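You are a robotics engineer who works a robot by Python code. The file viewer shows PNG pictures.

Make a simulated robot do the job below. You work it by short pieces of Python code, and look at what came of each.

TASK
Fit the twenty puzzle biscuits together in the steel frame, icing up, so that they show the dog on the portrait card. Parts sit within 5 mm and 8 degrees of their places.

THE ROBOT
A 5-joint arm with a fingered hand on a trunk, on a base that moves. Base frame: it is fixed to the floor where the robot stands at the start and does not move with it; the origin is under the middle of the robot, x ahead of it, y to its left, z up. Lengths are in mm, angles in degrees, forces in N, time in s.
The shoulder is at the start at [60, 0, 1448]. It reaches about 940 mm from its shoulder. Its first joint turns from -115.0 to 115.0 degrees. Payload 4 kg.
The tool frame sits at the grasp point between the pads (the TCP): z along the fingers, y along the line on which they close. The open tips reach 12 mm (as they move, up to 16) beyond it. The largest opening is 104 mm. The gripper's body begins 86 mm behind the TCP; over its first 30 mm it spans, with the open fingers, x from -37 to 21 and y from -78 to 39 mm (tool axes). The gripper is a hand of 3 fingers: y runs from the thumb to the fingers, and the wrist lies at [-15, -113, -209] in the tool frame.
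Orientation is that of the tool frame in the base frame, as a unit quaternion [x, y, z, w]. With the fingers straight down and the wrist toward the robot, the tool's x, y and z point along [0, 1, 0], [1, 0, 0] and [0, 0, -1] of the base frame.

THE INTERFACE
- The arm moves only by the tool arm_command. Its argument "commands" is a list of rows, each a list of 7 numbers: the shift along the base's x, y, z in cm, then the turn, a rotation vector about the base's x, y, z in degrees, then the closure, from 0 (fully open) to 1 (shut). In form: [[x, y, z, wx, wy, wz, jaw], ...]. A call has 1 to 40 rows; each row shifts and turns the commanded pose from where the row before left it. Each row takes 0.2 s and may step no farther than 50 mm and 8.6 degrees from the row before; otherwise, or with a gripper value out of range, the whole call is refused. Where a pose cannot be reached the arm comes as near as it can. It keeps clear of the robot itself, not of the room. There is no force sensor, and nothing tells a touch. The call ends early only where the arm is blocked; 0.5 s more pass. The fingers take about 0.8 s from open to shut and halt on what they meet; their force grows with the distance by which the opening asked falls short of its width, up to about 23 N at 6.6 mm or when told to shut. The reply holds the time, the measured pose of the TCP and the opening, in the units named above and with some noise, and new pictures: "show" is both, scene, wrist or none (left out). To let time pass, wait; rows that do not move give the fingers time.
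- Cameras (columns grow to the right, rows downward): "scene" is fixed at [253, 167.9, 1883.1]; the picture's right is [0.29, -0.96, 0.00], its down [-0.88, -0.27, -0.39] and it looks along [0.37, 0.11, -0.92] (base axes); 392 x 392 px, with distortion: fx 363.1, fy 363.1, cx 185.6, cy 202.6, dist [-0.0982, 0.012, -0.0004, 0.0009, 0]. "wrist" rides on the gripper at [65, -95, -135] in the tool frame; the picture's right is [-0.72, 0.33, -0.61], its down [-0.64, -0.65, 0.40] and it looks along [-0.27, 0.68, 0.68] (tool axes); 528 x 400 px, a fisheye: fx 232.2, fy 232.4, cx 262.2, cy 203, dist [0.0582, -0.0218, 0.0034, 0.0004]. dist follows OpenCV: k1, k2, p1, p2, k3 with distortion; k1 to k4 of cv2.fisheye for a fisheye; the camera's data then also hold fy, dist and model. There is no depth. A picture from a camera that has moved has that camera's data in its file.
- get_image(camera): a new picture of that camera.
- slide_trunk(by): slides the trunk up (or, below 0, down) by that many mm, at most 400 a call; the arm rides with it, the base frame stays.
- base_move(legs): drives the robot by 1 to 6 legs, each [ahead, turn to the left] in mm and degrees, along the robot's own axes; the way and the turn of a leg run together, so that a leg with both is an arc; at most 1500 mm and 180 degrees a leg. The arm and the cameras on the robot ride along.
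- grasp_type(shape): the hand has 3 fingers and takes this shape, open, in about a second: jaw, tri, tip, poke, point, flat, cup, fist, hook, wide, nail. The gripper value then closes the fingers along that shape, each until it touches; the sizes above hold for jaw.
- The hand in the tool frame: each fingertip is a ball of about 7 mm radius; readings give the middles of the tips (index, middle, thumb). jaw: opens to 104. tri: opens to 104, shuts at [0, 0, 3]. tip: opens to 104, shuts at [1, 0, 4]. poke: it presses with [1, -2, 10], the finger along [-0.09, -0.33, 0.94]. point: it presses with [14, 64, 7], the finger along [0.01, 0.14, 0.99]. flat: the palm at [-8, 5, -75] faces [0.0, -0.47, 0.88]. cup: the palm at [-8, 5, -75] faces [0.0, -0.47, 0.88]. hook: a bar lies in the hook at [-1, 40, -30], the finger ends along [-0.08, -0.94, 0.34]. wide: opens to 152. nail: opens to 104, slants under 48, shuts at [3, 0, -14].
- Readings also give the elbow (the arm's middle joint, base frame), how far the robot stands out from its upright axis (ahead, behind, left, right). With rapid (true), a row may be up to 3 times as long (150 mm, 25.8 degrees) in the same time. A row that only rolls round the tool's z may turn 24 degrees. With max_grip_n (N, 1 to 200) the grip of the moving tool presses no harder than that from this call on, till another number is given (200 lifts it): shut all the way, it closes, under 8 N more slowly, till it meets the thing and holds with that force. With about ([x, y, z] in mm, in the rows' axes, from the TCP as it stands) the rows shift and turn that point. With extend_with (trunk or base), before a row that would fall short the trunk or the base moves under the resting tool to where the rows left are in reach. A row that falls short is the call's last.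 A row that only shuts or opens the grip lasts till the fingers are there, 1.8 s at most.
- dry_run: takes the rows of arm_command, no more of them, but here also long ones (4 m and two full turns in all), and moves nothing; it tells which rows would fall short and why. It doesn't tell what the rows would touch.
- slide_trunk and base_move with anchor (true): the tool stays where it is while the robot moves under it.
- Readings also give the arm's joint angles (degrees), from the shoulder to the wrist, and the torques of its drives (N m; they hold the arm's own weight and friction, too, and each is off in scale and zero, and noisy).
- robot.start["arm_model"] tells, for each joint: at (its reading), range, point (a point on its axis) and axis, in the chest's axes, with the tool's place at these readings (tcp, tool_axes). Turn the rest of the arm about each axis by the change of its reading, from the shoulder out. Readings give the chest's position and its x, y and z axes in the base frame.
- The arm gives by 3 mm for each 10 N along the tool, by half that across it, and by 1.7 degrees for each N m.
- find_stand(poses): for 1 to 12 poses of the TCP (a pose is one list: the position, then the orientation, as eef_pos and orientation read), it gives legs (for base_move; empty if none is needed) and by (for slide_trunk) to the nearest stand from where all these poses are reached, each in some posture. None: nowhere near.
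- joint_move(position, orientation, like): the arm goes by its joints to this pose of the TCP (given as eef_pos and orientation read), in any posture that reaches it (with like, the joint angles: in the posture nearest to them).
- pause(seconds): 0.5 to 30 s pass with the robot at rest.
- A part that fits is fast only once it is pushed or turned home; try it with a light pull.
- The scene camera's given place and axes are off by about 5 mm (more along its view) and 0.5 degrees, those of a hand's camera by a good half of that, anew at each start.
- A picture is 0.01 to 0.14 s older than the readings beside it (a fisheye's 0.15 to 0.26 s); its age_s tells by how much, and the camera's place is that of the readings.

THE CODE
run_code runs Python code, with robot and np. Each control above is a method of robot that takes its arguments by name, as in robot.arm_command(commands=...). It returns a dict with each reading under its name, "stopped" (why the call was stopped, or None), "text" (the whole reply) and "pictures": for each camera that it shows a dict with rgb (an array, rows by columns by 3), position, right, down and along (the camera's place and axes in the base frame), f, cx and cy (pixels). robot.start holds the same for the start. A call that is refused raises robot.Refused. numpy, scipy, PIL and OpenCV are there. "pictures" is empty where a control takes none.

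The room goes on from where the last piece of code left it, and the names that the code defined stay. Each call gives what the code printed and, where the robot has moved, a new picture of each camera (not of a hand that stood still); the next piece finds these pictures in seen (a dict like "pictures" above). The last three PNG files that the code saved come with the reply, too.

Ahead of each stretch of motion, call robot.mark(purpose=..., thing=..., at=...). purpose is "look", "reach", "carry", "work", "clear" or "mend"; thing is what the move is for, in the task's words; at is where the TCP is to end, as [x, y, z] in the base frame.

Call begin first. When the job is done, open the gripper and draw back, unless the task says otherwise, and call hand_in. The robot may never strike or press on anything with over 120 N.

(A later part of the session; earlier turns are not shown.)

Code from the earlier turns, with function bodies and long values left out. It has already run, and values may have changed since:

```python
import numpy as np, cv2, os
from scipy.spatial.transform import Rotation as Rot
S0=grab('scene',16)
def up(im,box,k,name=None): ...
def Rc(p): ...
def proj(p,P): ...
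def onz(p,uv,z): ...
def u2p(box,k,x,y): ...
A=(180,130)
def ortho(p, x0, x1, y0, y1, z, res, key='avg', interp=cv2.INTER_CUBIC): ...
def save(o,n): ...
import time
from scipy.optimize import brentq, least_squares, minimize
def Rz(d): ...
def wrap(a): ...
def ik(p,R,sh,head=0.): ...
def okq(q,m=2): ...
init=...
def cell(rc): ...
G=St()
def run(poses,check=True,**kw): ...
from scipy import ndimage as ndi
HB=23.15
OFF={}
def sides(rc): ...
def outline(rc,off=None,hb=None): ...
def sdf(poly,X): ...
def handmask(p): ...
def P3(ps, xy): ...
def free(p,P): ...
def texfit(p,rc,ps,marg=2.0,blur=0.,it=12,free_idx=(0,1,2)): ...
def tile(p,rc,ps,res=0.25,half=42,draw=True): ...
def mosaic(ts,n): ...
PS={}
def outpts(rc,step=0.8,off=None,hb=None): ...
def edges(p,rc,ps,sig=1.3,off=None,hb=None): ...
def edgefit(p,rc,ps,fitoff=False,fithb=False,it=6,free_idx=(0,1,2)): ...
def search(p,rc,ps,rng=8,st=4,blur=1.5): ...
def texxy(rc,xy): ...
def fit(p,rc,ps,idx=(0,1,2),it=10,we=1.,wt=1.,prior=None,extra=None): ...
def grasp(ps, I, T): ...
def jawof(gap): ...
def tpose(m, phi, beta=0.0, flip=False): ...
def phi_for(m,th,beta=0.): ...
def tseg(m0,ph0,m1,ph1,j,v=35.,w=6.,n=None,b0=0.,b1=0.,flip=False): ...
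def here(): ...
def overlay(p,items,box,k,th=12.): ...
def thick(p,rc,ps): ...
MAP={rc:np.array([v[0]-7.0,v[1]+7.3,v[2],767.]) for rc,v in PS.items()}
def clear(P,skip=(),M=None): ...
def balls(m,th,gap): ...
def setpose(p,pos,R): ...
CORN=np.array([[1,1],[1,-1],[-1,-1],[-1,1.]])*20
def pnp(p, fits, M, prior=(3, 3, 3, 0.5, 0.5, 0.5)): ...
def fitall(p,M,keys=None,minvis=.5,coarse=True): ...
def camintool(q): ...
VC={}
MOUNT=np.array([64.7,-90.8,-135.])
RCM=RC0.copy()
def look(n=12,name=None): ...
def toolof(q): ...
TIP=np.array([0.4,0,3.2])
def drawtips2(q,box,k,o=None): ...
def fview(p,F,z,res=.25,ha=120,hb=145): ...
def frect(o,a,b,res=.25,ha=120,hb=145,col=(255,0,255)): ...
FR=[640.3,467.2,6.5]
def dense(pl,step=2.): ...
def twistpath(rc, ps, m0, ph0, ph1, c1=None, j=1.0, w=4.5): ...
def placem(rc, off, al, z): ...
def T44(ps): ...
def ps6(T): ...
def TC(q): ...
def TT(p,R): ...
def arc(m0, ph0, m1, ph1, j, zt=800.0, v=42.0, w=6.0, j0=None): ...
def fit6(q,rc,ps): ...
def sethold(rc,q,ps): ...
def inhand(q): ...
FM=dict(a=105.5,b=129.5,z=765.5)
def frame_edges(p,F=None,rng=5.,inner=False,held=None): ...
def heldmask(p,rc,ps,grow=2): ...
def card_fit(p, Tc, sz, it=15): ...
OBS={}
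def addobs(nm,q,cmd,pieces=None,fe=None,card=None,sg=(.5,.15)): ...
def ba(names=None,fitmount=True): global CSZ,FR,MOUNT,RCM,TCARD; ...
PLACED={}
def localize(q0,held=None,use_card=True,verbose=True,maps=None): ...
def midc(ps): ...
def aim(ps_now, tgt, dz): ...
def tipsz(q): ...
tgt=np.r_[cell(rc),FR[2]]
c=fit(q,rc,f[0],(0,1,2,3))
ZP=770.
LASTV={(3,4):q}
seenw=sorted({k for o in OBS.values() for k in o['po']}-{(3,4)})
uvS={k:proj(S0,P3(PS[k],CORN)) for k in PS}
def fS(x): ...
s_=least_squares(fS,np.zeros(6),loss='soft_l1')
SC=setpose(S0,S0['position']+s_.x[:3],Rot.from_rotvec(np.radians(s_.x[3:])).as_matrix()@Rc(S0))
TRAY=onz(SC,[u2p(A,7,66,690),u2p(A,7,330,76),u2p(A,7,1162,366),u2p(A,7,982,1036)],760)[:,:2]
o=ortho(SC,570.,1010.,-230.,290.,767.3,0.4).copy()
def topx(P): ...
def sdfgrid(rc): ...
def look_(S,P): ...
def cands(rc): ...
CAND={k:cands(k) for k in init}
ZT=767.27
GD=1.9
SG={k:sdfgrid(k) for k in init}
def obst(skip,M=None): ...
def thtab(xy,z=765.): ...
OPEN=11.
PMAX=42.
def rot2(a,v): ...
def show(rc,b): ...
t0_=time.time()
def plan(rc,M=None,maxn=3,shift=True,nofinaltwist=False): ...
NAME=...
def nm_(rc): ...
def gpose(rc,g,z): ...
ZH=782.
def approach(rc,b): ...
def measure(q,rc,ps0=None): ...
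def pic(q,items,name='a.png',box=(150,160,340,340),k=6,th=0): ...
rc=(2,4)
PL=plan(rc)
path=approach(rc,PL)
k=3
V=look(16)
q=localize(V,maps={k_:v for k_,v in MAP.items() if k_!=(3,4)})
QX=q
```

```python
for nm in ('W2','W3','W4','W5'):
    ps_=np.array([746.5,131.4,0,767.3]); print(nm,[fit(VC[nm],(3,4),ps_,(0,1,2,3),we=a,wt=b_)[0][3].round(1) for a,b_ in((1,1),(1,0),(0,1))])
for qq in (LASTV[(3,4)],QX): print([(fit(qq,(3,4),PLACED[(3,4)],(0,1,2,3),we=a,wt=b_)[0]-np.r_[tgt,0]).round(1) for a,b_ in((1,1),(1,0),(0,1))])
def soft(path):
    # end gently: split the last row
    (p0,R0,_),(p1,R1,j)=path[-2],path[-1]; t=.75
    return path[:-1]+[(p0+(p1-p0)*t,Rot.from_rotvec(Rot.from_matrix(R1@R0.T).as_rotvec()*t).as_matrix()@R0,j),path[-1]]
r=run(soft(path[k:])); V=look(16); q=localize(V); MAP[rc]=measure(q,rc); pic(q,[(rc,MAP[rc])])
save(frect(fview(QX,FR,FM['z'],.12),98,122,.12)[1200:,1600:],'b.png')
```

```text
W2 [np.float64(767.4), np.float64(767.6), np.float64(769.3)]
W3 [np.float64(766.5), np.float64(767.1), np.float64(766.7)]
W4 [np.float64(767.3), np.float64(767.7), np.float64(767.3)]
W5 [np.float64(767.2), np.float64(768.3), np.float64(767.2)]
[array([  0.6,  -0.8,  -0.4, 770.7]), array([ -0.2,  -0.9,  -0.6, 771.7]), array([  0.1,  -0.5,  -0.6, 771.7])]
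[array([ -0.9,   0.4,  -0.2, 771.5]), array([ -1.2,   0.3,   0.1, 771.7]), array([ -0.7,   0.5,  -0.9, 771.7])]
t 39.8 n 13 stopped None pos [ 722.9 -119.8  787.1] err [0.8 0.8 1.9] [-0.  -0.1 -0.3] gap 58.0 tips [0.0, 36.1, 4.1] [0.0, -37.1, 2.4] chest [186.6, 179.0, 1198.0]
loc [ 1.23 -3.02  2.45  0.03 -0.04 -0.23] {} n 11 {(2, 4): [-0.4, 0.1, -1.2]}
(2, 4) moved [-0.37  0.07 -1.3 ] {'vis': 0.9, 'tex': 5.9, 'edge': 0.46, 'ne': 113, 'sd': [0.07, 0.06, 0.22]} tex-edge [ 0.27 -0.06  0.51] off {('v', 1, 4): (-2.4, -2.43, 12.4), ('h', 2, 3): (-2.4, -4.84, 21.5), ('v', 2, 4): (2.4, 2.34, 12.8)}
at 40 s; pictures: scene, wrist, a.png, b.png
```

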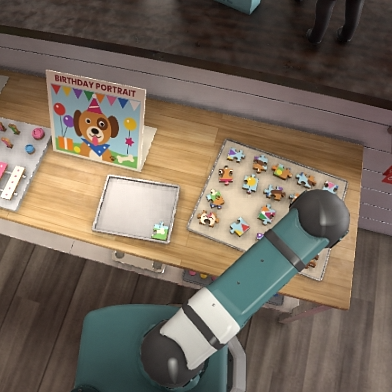

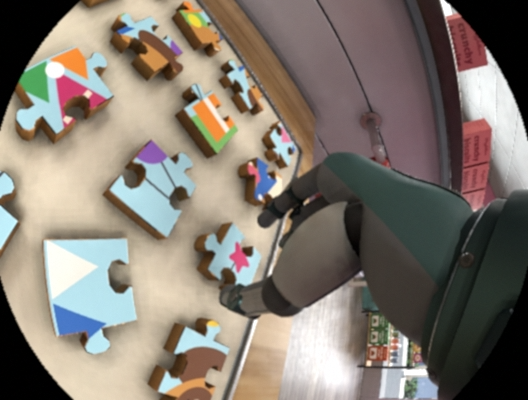

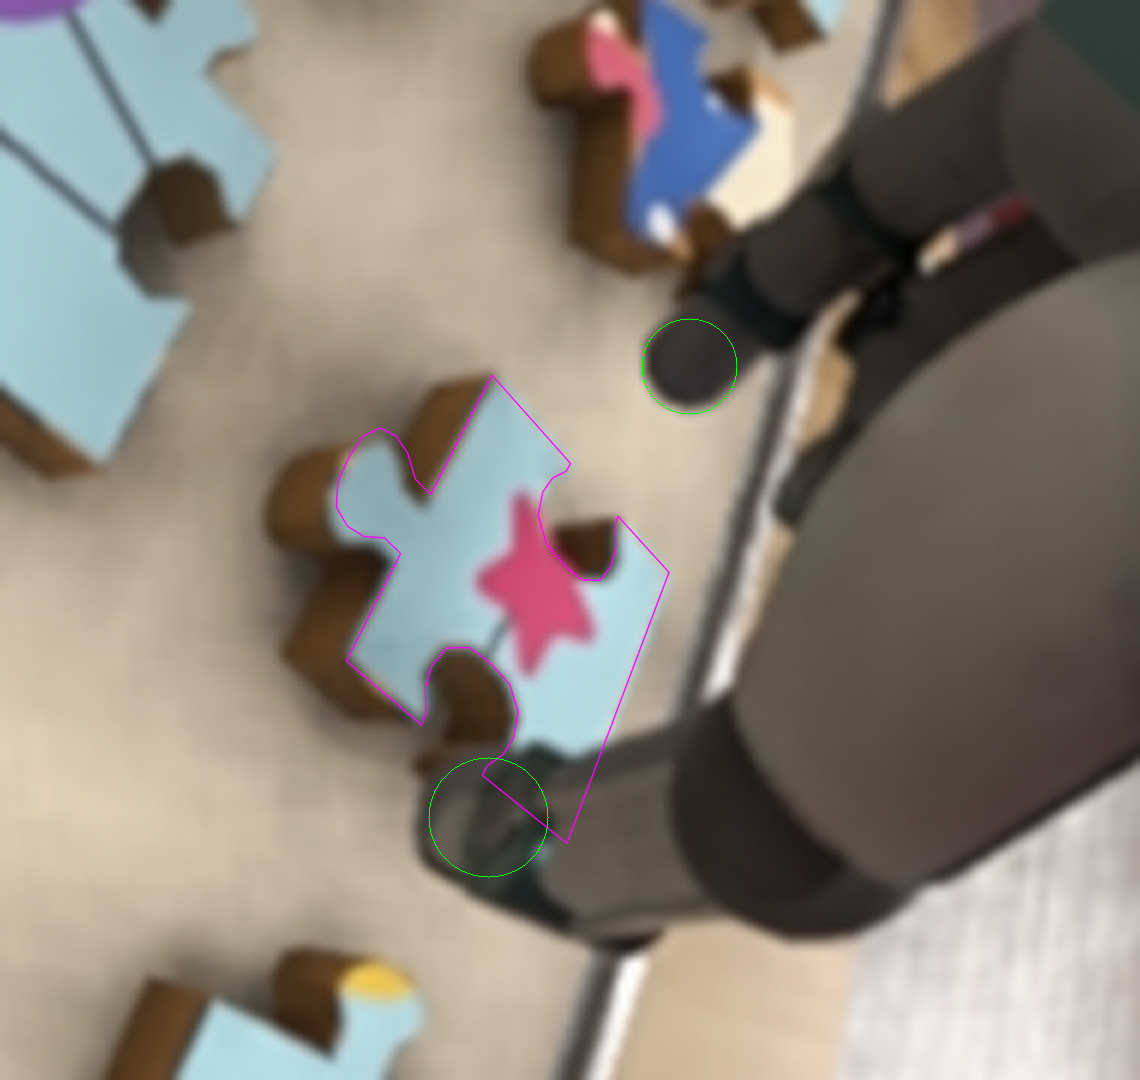

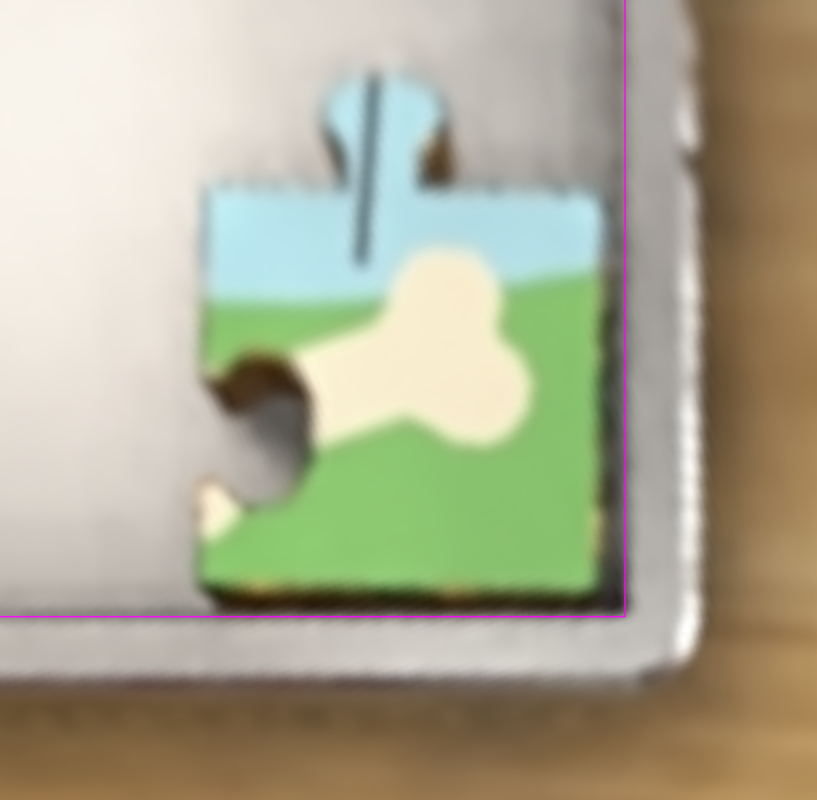

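```python
ZP=771.5; PLACED[(3,4)]=np.r_[tgt+[-.4,0,-.3],ZP]; MAP[(3,4)]=PLACED[(3,4)]
OFFEV={}; QUAL={k:(300. if k in seenw else 1e4) for k in MAP}
def learn(q,skip=()):
    ch=set()
    for k,ps_ in q['seen'].items():
        if k in skip or k in PLACED: continue
        D_=np.linalg.norm(ps_[[0,1,3]]-q['position']); ql=D_**2/(q['position'][2]-ps_[3])/q['vis'][k]**2
        if ql<520:
            sv=dict(OFF); best={}
            for _,key,kd in sides(k):
                if kd=='flat': continue
                sc=[]
                for o_ in (-4.8,-2.4,0,2.4,4.8):
                    OFF[key]=o_; xy,n,d,w=edges(q,k,ps_,1.2); nn=[s_[0] for s_ in sides(k) if s_[1]==key][0]; sel=(xy@nn>9)&(abs(xy@nn-HB)>.5)&(abs(xy@nn[::-1])<15)&(abs(n@nn)<.8)
                    sc.append(float((w*np.exp(-d**2/.6))[sel].sum()))
                OFF[key]=sv[key]; OFFEV[key]=OFFEV.get(key,0)+np.array(sc)*(300/ql)**2
        if ql<QUAL[k]*1.15:
            a=1. if QUAL[k]>2000 else .6; MAP[k]=MAP[k]*(1-a)+ps_*a; QUAL[k]=min(ql,QUAL[k])
    for key,ev in OFFEV.items():
        o_=(-4.8,-2.4,0,2.4,4.8)[int(ev.argmax())]
        if o_!=OFF[key] and ev.max()>1.3*np.sort(ev)[-2]+1:
            print('offset',key,OFF[key],'->',o_,ev.round(1)); OFF[key]=o_; ch|={k for k in init if any(s_[1]==key for s_ in sides(k))}
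    for k in ch: SG[k]=sdfgrid(k); CAND[k]=cands(k)
    return ch
ch=learn(q); q=localize(V); learn(q); print({k:v.round().astype(int).tolist() for k,v in OFFEV.items()})
ks=list(q['seen']); save(mosaic([tile(q,k,q['seen'][k],.3) for k in ks],4),'b.png')
MAP[rc]=measure(q,rc); PL=plan(rc); show(rc,PL)
```

```text
offset ('v', 2, 1) -2.4 -> -4.8 [7.6 3.3 3.2 3.2 3.3]
offset ('v', 2, 0) 0 -> -4.8 [45.1  2.1  2.   2.1  3.7]
offset ('h', 2, 3) -2.4 -> -4.8 [13.1  2.4  1.4  1.5  4.8]
loc [ 1.22 -2.95  2.43  0.05  0.   -0.24] {} n 11 {}
{('v', 1, 1): [0, 0, 2, 9, 0], ('h', 2, 0): [91, 26, 26, 14, 25], ('v', 2, 1): [15, 7, 6, 6, 7], ('h', 2, 1): [0, 25, 1, 0, 0], ('v', 2, 0): [90, 4, 3, 4, 8], ('h', 3, 0): [0, 10, 22, 7, 0], ('h', 0, 1): [88, 5, 3, 4, 21], ('v', 0, 2): [4, 2, 1, 65, 3], ('h', 0, 2): [12, 6, 2, 19, 45], ('v', 1, 0): [4, 0, 3, 5, 100], ('v', 1, 4): [2, 18, 1, 1, 2], ('h', 2, 3): [30, 4, 3, 3, 8], ('v', 2, 4): [0, 0, 0, 16, 0], ('h', 0, 3): [2, 3, 7, 143, 29], ('v', 0, 4): [1, 199, 31, 1, 4], ('v', 0, 3): [0, 0, 0, 36, 0], ('h', 1, 2): [2, 2, 2, 2, 2], ('v', 1, 3): [0, 0, 12, 25, 19], ('h', 1, 3): [0, 1, 28, 3, 1]}
(2, 4) moved [ 0.04  0.08 -0.35] {'vis': 0.9, 'tex': 5.4, 'edge': 0.32, 'ne': 142, 'sd': [0.07, 0.06, 0.18]} tex-edge [ 0.24 -0.   -0.11] off {('v', 1, 4): (-2.4, -2.46, 12.0), ('h', 2, 3): (-4.8, -4.84, 21.2), ('v', 2, 4): (2.4, 2.3, 12.7)}
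(2, 4) cost 123 shift [0. 0.] phP 14 [(356, 'dev', 4, 'd', 8, 'mg', 4.0, 'ph', -16, 'tw', -42, 'cl', 19.7)]
at 40 s; pictures: b.png
```

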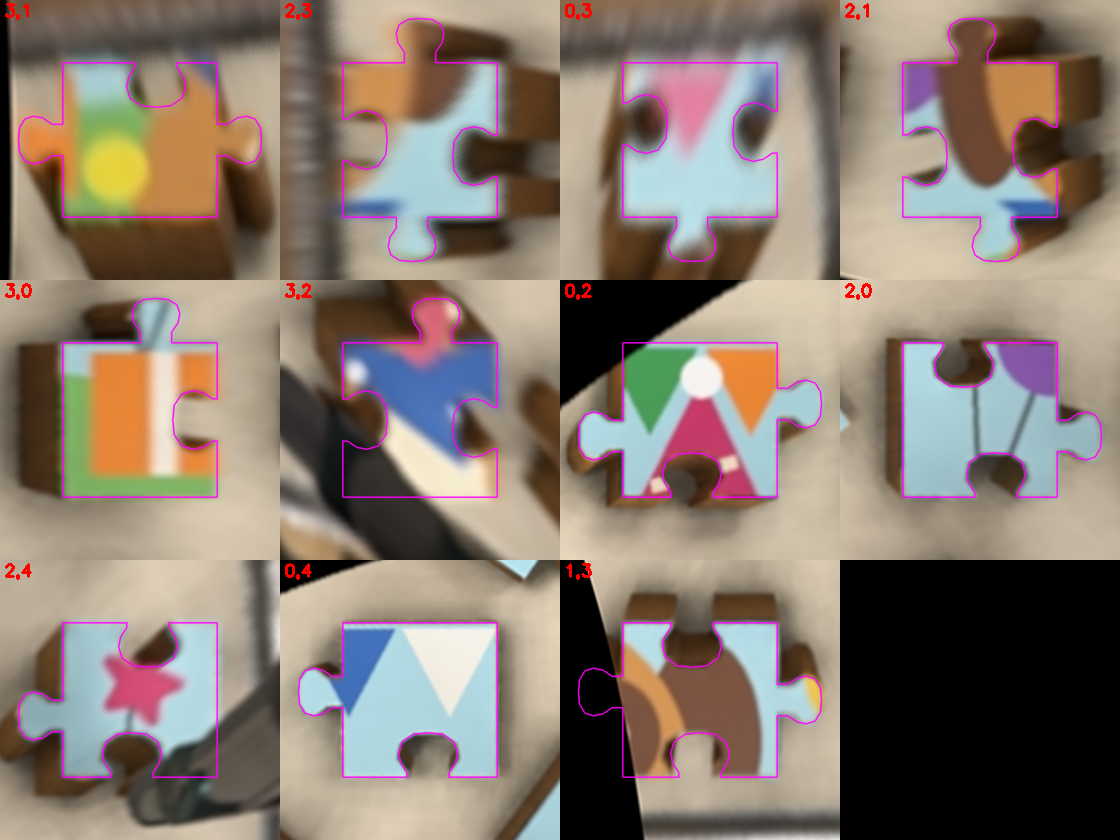

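```python
def tipsin(q,ps):
    return (tipsz(q)-ps[[0,1,3]])@Rz(ps[2])
def offs(q):  # true minus commanded, at the fingertips; yaw in degrees
    pt,Rt=toolof(q); p_,R_=q['cmd']; return (pt+Rt@TIP)-(p_+R_@TIP),np.degrees(Rot.from_matrix(Rt@R_.T).as_rotvec()[2])
def down(rc,g,e,ey=0.):
    m,th,gap=grasp(MAP[rc],g['I'],g['T']); m=np.r_[m,ZT-GD]-e; ph=phi_for(m,th-ey); h=here(); dz=h[0][2]-m[2]
    return [(*tpose(m+[0,0,dz*f_],ph),G.jaw) for f_ in (.62,.25,.05,0)]
g=PL[2][0]; e,ey=offs(q); print(e,ey)
r=run(down(rc,g,e,ey)); print(r['joint torques'])
V=look(12); q=localize(V); print(offs(q),tipsin(q,MAP[rc]).round(1),g['I'],g['T']); pic(q,[(rc,MAP[rc])])
```

```text
[ 1.21846189 -2.94344462  2.42876083] -0.24473122751199605
t 40.7 n 4 stopped None pos [ 720.6 -116.5  767.8] err [-0.4  1.2  1.7] [-0.1  0.2  0.1] gap 58.0 tips [0.0, 36.1, 4.1] [0.0, -37.1, 2.4] chest [186.7, 179.0, 1198.0]
[-0.08, -18.01, -0.89, -3.75, -0.02, -0.79, 0.11]
loc [ 0.28 -1.74  1.39 -0.17 -0.04  0.04] {} n 10 {}
(array([ 0.28499358, -1.74576702,  1.39385155]), np.float64(0.0373088417686427)) [[ 34.9   8.1  -3.6]
 [-38.1  13.3  -2.1]] [30.12570422  7.91782453] [-29.97752981  12.12065207]
at 41 s; pictures: scene, wrist, a.png
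```

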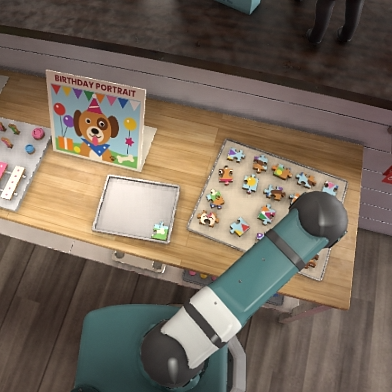

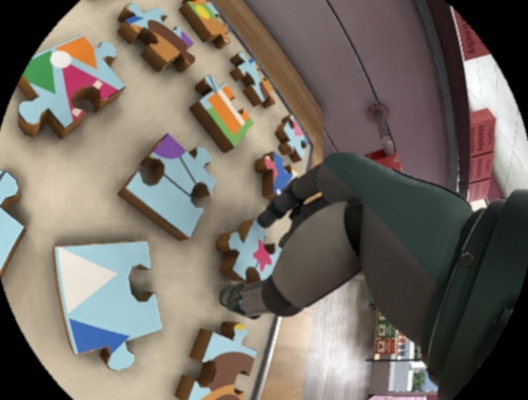

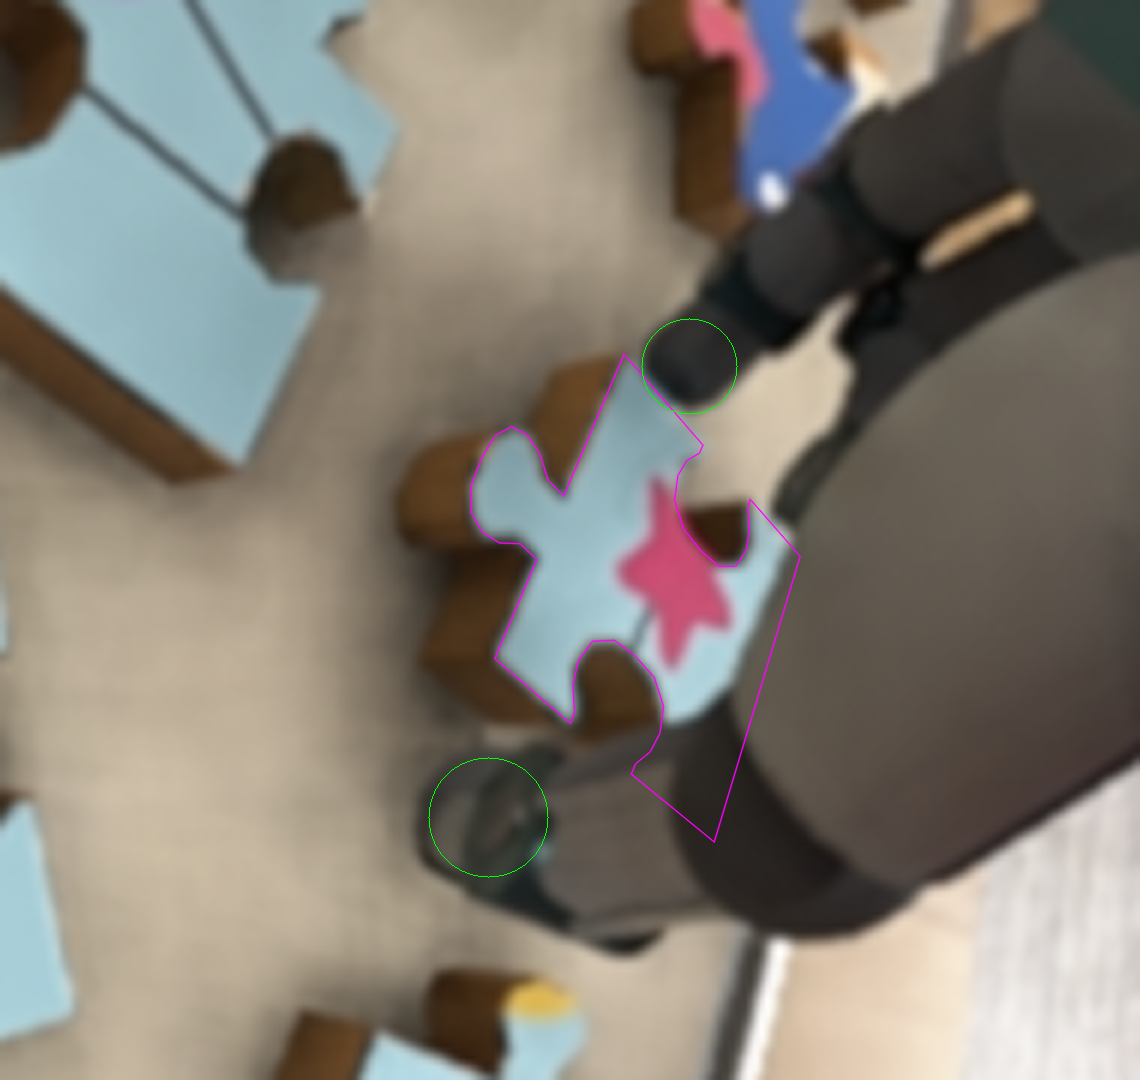

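```python
OVER=2.0
def phplace(rc,off,al):
    mP,thP=placem(rc,off,al,ZP+10); return mP,phi_for(mP,thP)
def pinch_twist(rc,g,e,ey,final,c1=None,over=OVER):
    m,th,gap=grasp(MAP[rc],g['I'],g['T']); m=np.r_[m,ZT-GD]-e; ph=phi_for(m,th-ey); P_=tpose(m,ph); psc=MAP[rc]-np.r_[e[:2],ey,0]
    c1=psc[:2] if c1 is None else c1-e[:2]
    if final:
        ph1=phplace(rc,(g['I']+g['T'])/2,g['al'])[1]; ph1+=np.clip((ph1-ph)*.2,-over,over)
    else:
        m1=np.r_[c1+rot2(MAP[rc][2]+g['tw'],(g['I']+g['T'])/2),m[2]]; ph1=float(np.clip(phi_for(m1,th+g['tw']-ey),-44,44))
    path,psE,cp,cb=twistpath(rc,psc,m,ph,ph1,c1,w=5.5); psE=psE+np.r_[e[:2],ey,0]
    print('twist',round(ph,1),'->',round(ph1,1),'rows',len(path),'clear',cp,cb)
    pre=[(*P_,G.jaw)] if np.linalg.norm(P_[0]-G.p)>.5 else []
    return pre+[(*P_,1.)],path,psE
e,ey=offs(q); pre,tw,psE=pinch_twist(rc,g,e,ey,True)
r=run(pre,max_grip_n=4)
robot.mark(purpose='work',thing='turn '+nm_(rc),at=tw[-1][0].round().tolist())
r=run(soft(tw))
V=look(16); q=localize(V,(rc,psE)); MAP[rc]=measure(q,rc,psE); print(offs(q),tipsin(q,MAP[rc]).round(1)); print(fit6(q,rc,MAP[rc])[0].round(1)); pic(q,[(rc,MAP[rc])],th=12)
```

```text
twist -15.2 -> 17.5 rows 10 clear (18.5, (1, 3)) (27.2, (1, 3))
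t 42.2 n 2 stopped None pos [ 722.1 -117.8  769.3] err [0.2 1.1 2.1] [ 0.1  0.2 -0.2] gap 43.3 tips [0.0, 26.6, 3.8] [-0.1, -31.7, 2.4] chest [186.7, 179.1, 1198.0]
t 44.8 n 11 stopped None pos [ 727.  -123.8  767.9] err [-0.   0.2  1. ] [-0.1 -0.   0. ] gap 41.5 tips [0.0, 25.9, 4.6] [-0.7, -30.3, 3.0] chest [186.7, 179.1, 1198.0]
loc [ 0.63 -1.45  0.73  0.05  0.32  0.2 ] {} n 8 {}
(2, 4) moved [ 0.25  1.29 -0.44] {'vis': 0.63, 'tex': 4.9, 'edge': 0.32, 'ne': 71, 'sd': [0.09, 0.1, 0.29]} tex-edge [ 0.39 -0.05  0.43] off {('v', 1, 4): (-2.4, -0.87, 0.2), ('h', 2, 3): (-4.8, -4.81, 17.3), ('v', 2, 4): (2.4, 2.69, 4.3)}
(array([ 0.61013581, -1.44504765,  0.72795942]), np.float64(0.20404157548588484)) [[ 26.7   8.   -4.1]
 [-29.5  10.2  -2.6]]
[ 720.9 -130.4  -54.6  766.    -2.4    0.2]
at 45 s; pictures: scene, wrist, a.png
```

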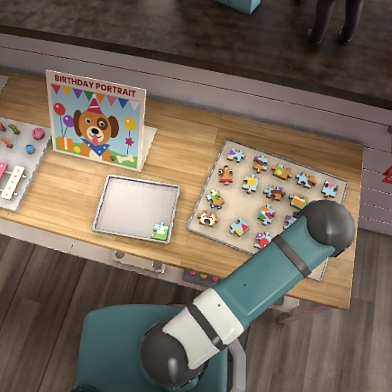

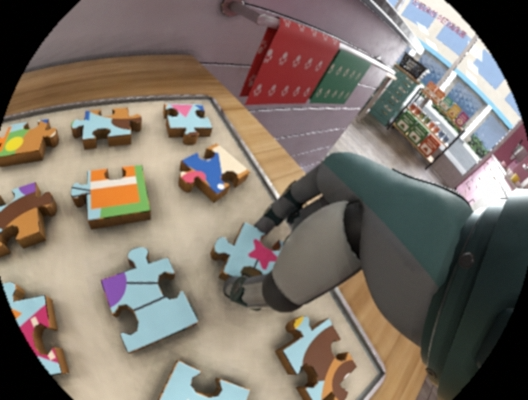

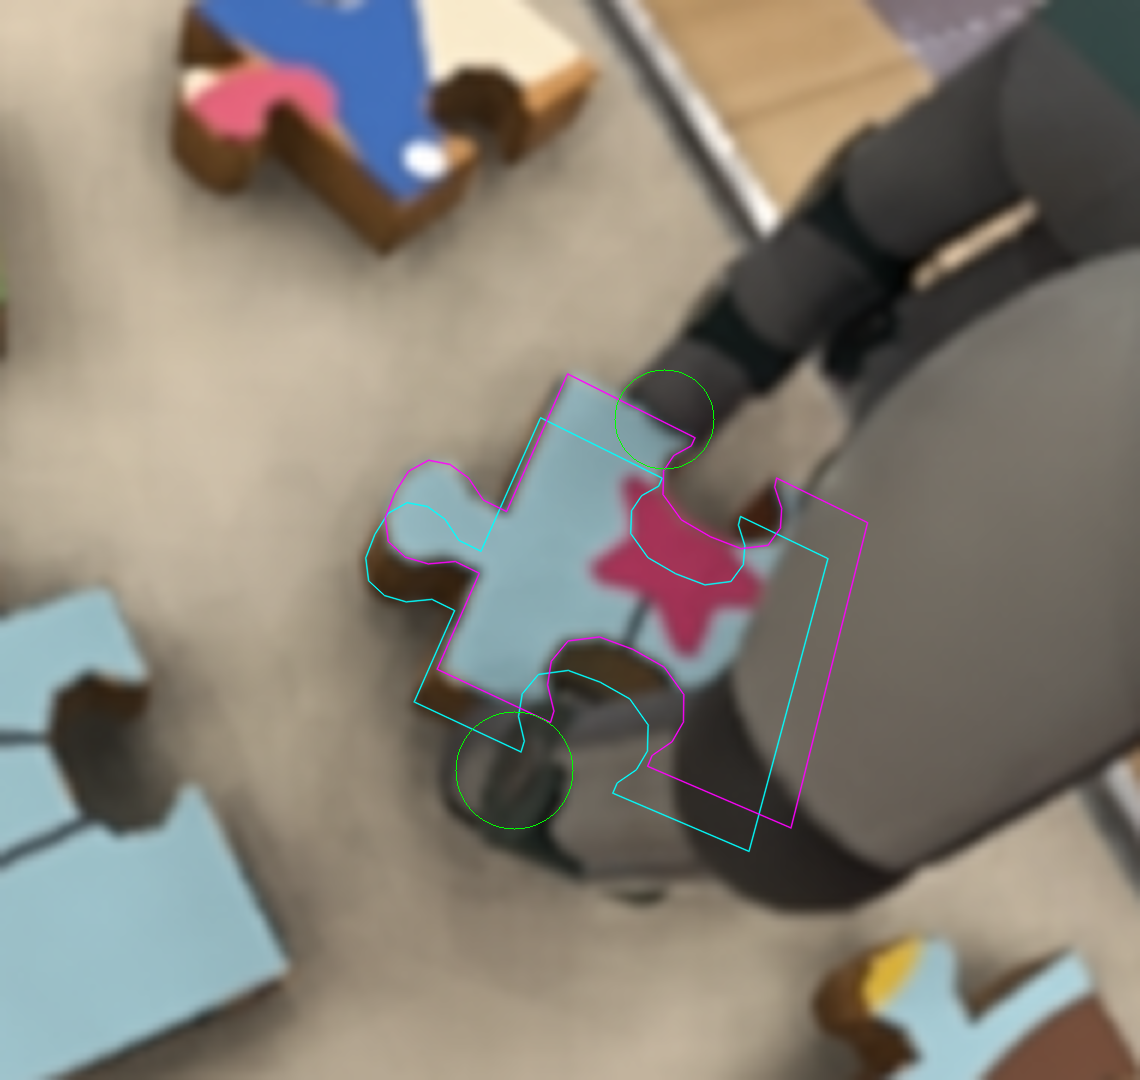

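```python
EF=np.array([0.,0.,0.])   # usual true-minus-commanded at the frame
def target(rc): return np.r_[cell(rc),FR[2]]
def carry(rc,q):
    sethold(rc,q,MAP[rc].copy()); h=here(); psc=ps6(TC(setpose(q,G.p+G.R@MOUNT,G.R@RCM))@G.hold['TCP'])
    Tr=np.linalg.inv(TT(G.p,G.R))@T44(psc); tg=target(rc); al=wrap(h[1]-psc[2]); off=rot2(-psc[2],h[0][:2]-psc[:2]); mP,ph=phplace(rc,off,al)
    def f(x):
        p6=ps6(TT(*tpose(x[:3],x[3]))@Tr); return np.r_[midc(p6)[:2]+EF[:2]-tg[:2],wrap(p6[2]-tg[2]),p6[3]+EF[2]-(ZP+16.5)]
    x=least_squares(f,np.r_[mP,ph]).x; path=soft(arc(h[0],h[2],x[:3],x[3],1.,zt=812))
    robot.mark(purpose='carry',thing=nm_(rc),at=(path[-1][0]-[0,0,6]).round().tolist()); MAP.pop(rc); return run(path)
def gaps(rc,ps):
    # smallest distance from the piece (its lower edge) to each placed neighbour and to the walls
    P=(dense(outline(rc),1.)@T44(ps)[:3,:2].T+(T44(ps)@[0,0,-9,1])[:3])[:,:2]; o={}
    for k,v in PLACED.items():
        if k!=rc and abs(k[0]-rc[0])+abs(k[1]-rc[1])==1: o[k]=round(float(look_(SG[k],rot2(-v[2],P-v[:2])).min()),2)
    Q=rot2(-FR[2],P-FR[:2]); o['wall']=round(float(min(98-abs(Q[:,0]).max(),122-abs(Q[:,1]).max())),1); return o
def besttarget(rc):
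    t0=target(rc); pl=dense(outline(rc),1.); nb=[(k,v) for k,v in PLACED.items() if k!=rc and abs(k[0]-rc[0])+abs(k[1]-rc[1])==1]
    def f(x):
        P=rot2(t0[2]+x[2],pl)+t0[:2]+x[:2]; c=(x[0]**2+x[1]**2+(x[2]*.5)**2)*.12
        for k,v in nb: d=look_(SG[k],rot2(-v[2],P-v[:2])); c+=np.log(np.exp(-d*4).mean())/4*-1*-1+0
        return c
    if not nb: return t0
    def f2(x):
        P=rot2(t0[2]+x[2],pl)+t0[:2]+x[:2]; d=np.concatenate([look_(SG[k],rot2(-v[2],P-v[:2])) for k,v in nb])
        return (x[0]**2+x[1]**2+(x[2]*.5)**2)*.9+np.log(np.exp(-d*6).sum())/6
    return t0+minimize(f2,np.zeros(3),method='Nelder-Mead',options=dict(xatol=.02,fatol=1e-3,initial_simplex=np.r_[np.zeros((1,3)),np.eye(3)*.5])).x
def hoverlook(rc,n=16,name='a.png'):
    V=look(n); q=localize(V,(rc,ps6(TC(V)@G.hold['TCP']))); ps,dl,inf=inhand(q); tg=besttarget(rc)
    print('in hand change',dl.round(2),inf); print('piece',ps.round(2),'err',(np.r_[midc(ps)[:2],ps[2]]-tg).round(2),'tgt shift',(tg-target(rc)).round(2),gaps(rc,ps),'tips z',tipsz(q)[:,2].round(1))
    nb=[(k,v) for k,v in PLACED.items() if abs(k[0]-rc[0])<=1 and abs(k[1]-rc[1])<=1]
    o=overlay(q,nb,(150,160,340,350),6,0); o2=overlay(q,[(rc,ps)],(150,160,340,350),6,12); base=up(q['avg'],(150,160,340,350),6); mk=(o2!=base).any(2); o[mk]=o2[mk]; save(o,name)
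    return q,ps,tg
r=carry(rc,q); q,ps,tg=hoverlook(rc)
```

```text
t 48.4 n 17 stopped None pos [625.5 375.1 790.1] err [ 0.1 -1.1  2.1] [-0.   0.2 -0. ] gap 41.5 tips [0.0, 25.9, 4.6] [-0.7, -30.3, 3.0] chest [186.6, 179.3, 1198.0]
loc [ 0.27 -0.77  1.39 -0.14  0.09 -0.03] {'fe': {0: -0.2, 1: 0.0, 2: -0.1, 3: 0.2}, 'card': 0.05} n 1 {}
in hand change [ 0.19 -0.22  0.49 -1.66  8.65 -0.12] {'vis': 0.64, 'tex': 4.9, 'edge': 0.24, 'ne': 92, 'sd': [0.39, 0.11, 0.37, 0.61, 0.82, 0.75]}
piece [625.98 366.92   6.86 787.76   6.17   0.59] err [ 0.52 -0.07  0.37] tgt shift [-0.14 -0.08  0.09] {(3, 4): 0.84, 'wall': 2.9} tips z [784.9 786.4]
at 48 s; pictures: scene, wrist, a.png
```

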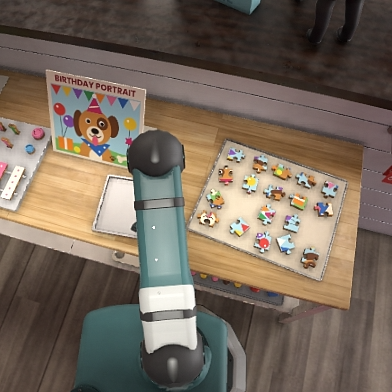

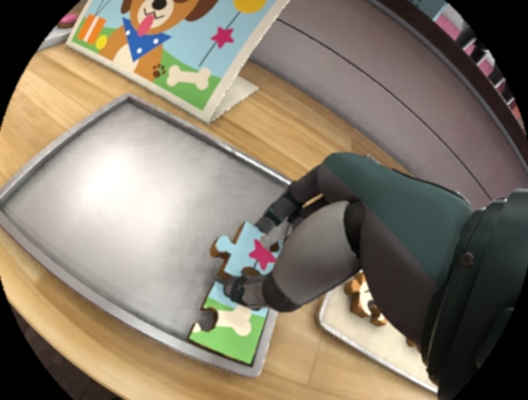

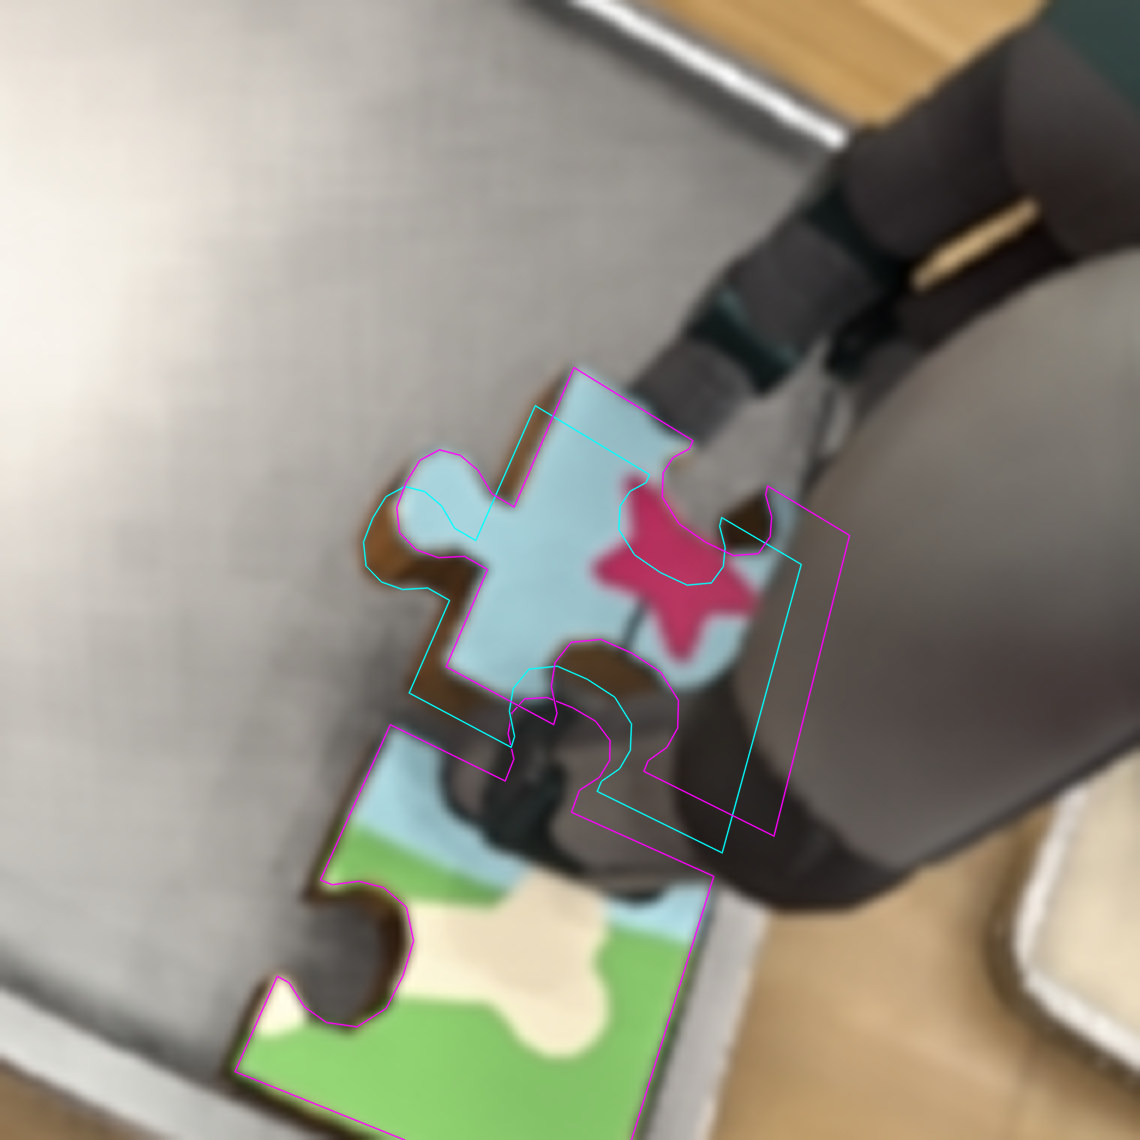

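```python
def midc(ps): return (T44(ps)@[0,0,-9.5,1])[:3]
def lower(rc,q,ps,tg,dz):
    m,ph,pe=aim(ps,tg,dz); h=here(); print('lower',(m-h[0]).round(2),round(ph-h[2],2),pe.round(1))
    robot.mark(purpose='carry',thing=nm_(rc),at=tpose(m,ph)[0].round().tolist())
    r=run([(*tpose(m-[0,0,dz*.6],ph),1.),(*tpose(m-[0,0,dz*.12],ph),1.),(*tpose(m,ph),1.)]); print(G.log[-2]['joint torques'],r['joint torques']); return r
r=lower(rc,q,ps,tg,-5.5); q,ps,tg=hoverlook(rc)
```

```text
lower [-0.42 -0.33 -5.5 ] 0.28 [625.5 366.6   6.5 782.2   6.5   0.6]
t 49.3 n 3 stopped None pos [624.3 377.2 785. ] err [-0.6  1.4  2.5] [-0.   0.2 -0.2] gap 41.5 tips [0.0, 25.9, 4.6] [-0.7, -30.3, 3.0] chest [186.5, 179.2, 1198.0]
[0.11, -15.35, -0.42, -1.15, 0.03, -0.9, 0.18] [-0.18, -15.2, -0.37, -0.81, 0.01, -0.56, 0.1]
loc [-0.14  0.1   0.68  0.06  0.17 -0.19] {'fe': {0: -0.1, 1: -0.0, 2: -0.1, 3: 0.4}, 'card': 0.03} n 1 {}
in hand change [ 0.15 -0.21  0.54 -1.35  7.55  0.2 ] {'vis': 0.64, 'tex': 4.7, 'edge': 0.25, 'ne': 96, 'sd': [0.39, 0.1, 0.33, 0.6, 0.77, 0.8]}
piece [625.02 367.48   6.38 781.78   5.53   0.84] err [-0.51  0.75 -0.11] tgt shift [-0.14 -0.08  0.09] {(3, 4): 0.77, 'wall': 3.6} tips z [778.7 780.2]
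at 49 s; pictures: scene, wrist, a.png
```

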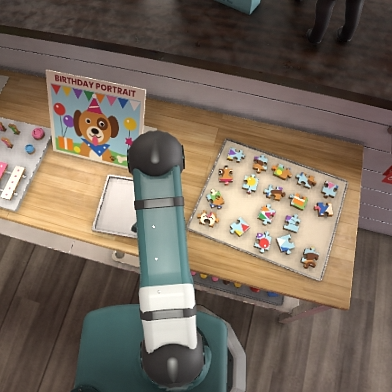

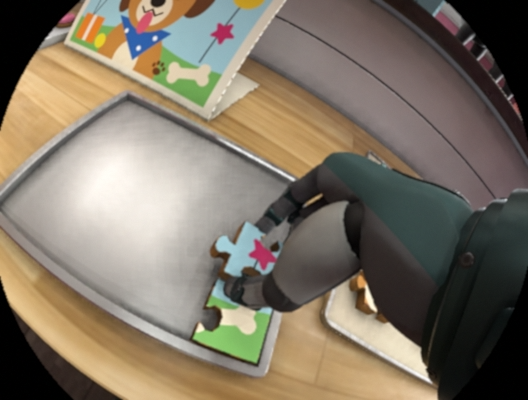

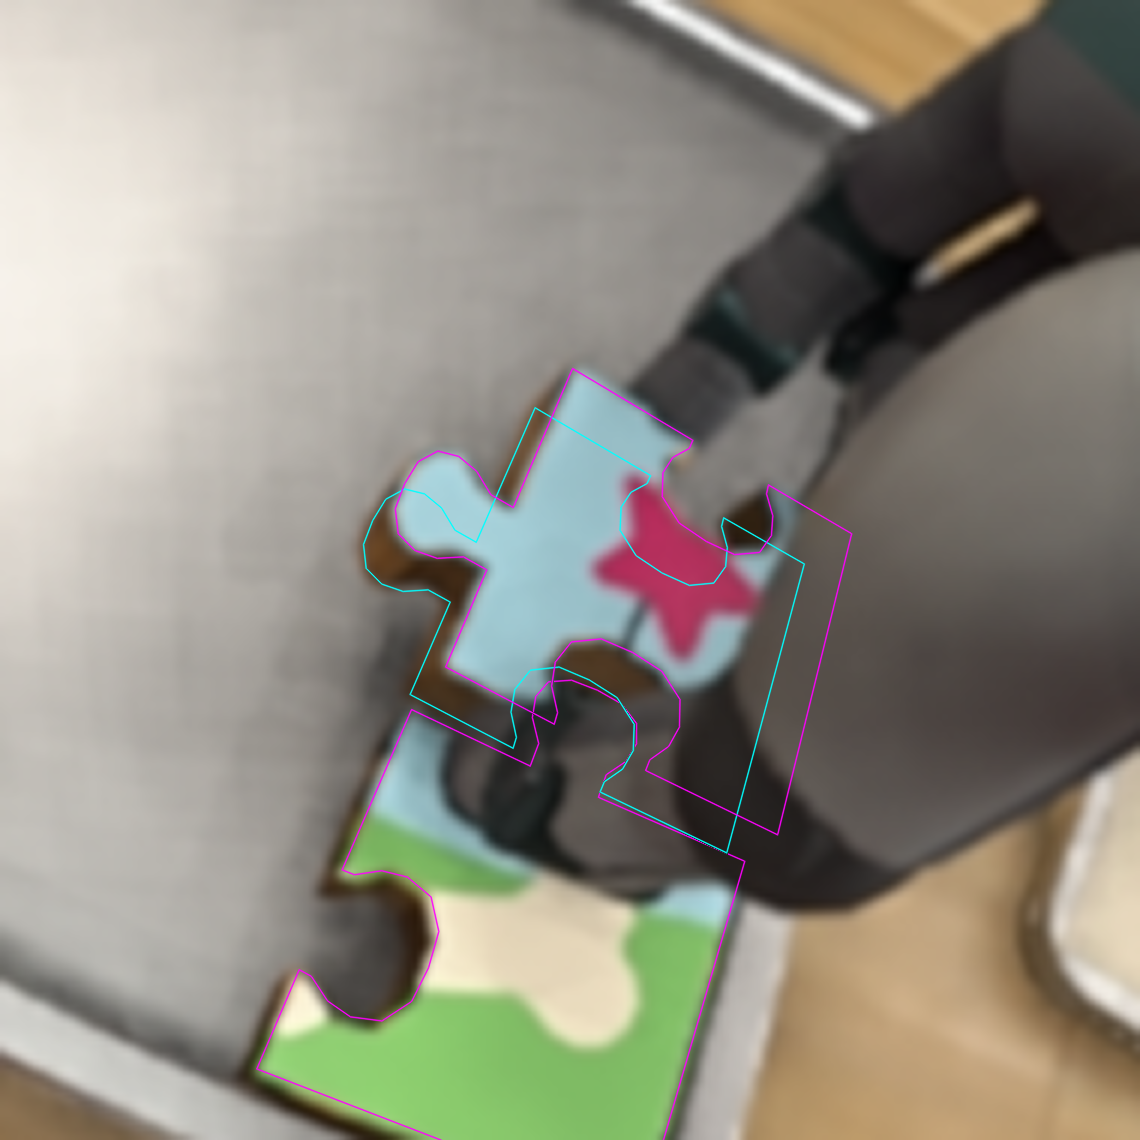

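```python
def release(rc,corr=(0,0,0),dph=0.,gap=None):
    h=here(); m=h[0]+np.array(corr,float); ph=h[2]+dph; P_=tpose(m,ph); j=jawof(58 if gap is None else gap)
    robot.mark(purpose='clear',thing=nm_(rc),at=tpose(m+[0,0,16],ph)[0].round().tolist())
    pre=[(*P_,1.),(*P_,1.)] if np.linalg.norm(corr)>.2 or abs(dph)>.2 else []
    r=run(pre+[(*P_,j),(*tpose(m+[0,0,5],ph),j),(*tpose(m+[0,0,13],ph),j),(*tpose(m+[0,0,16],ph),j)])
    return afterlook(rc)
def afterlook(rc,name='a.png'):
    V=look(16); q=localize(V); tg=target(rc); ps0=np.r_[tg,ZP]; f=texfit(q,rc,ps0,3,1.5,10); c=fit(q,rc,f[0],we=.6); c6=fit(q,rc,np.r_[c[0],0,0],(0,1,2,3,4,5),we=.6,prior=(3,3,3,3,8,8),it=15)
    PLACED[rc]=c[0]; MAP[rc]=c[0]
    for k,v in q['seen'].items():
        if k in PLACED and q['vis'][k]>.7:
            d=(v-PLACED[k])[:3]; a=.35 if np.abs(d*[1,1,.5]).max()<.8 else .8; PLACED[k]=PLACED[k]+a*(v-PLACED[k]); MAP[k]=PLACED[k]
    print('placed',rc,(c[0][:3]-tg).round(2),c[2],'6dof dz,tilt',(c6[0][3]-ZP).round(1),c6[0][4:].round(1),gaps(rc,c[0]))
    save(np.hstack([up(q['avg'],(150,170,320,360),4),overlay(q,list(PLACED.items()),(150,170,320,360),4,0)]),name); return q
q=release(rc,(.35,-.55,.5))
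```

```text
t 51.6 n 6 stopped None pos [622.7 374.6 801.2] err [-2.6 -0.7  2.2] [0.  0.2 0. ] gap 59.1 tips [-0.4, 35.9, 4.3] [-0.5, -37.5, 2.7] chest [186.6, 179.3, 1198.0]
loc [-1.2   0.85 -0.41  0.12  0.2  -0.06] {'fe': {0: 0.1, 1: 0.1, 2: -0.1, 3: 0.8}, 'card': 0.03} n 1 {}
placed (2, 4) [-0.88  1.66 -0.52] {'vis': 0.77, 'tex': 5.2, 'edge': 0.3, 'ne': 120, 'sd': [0.1, 0.08, 0.29]} 6dof dz,tilt -0.9 [-2.1 -0.5] {(3, 4): -0.44, 'wall': 4.4}
at 52 s; pictures: scene, wrist, a.png
```

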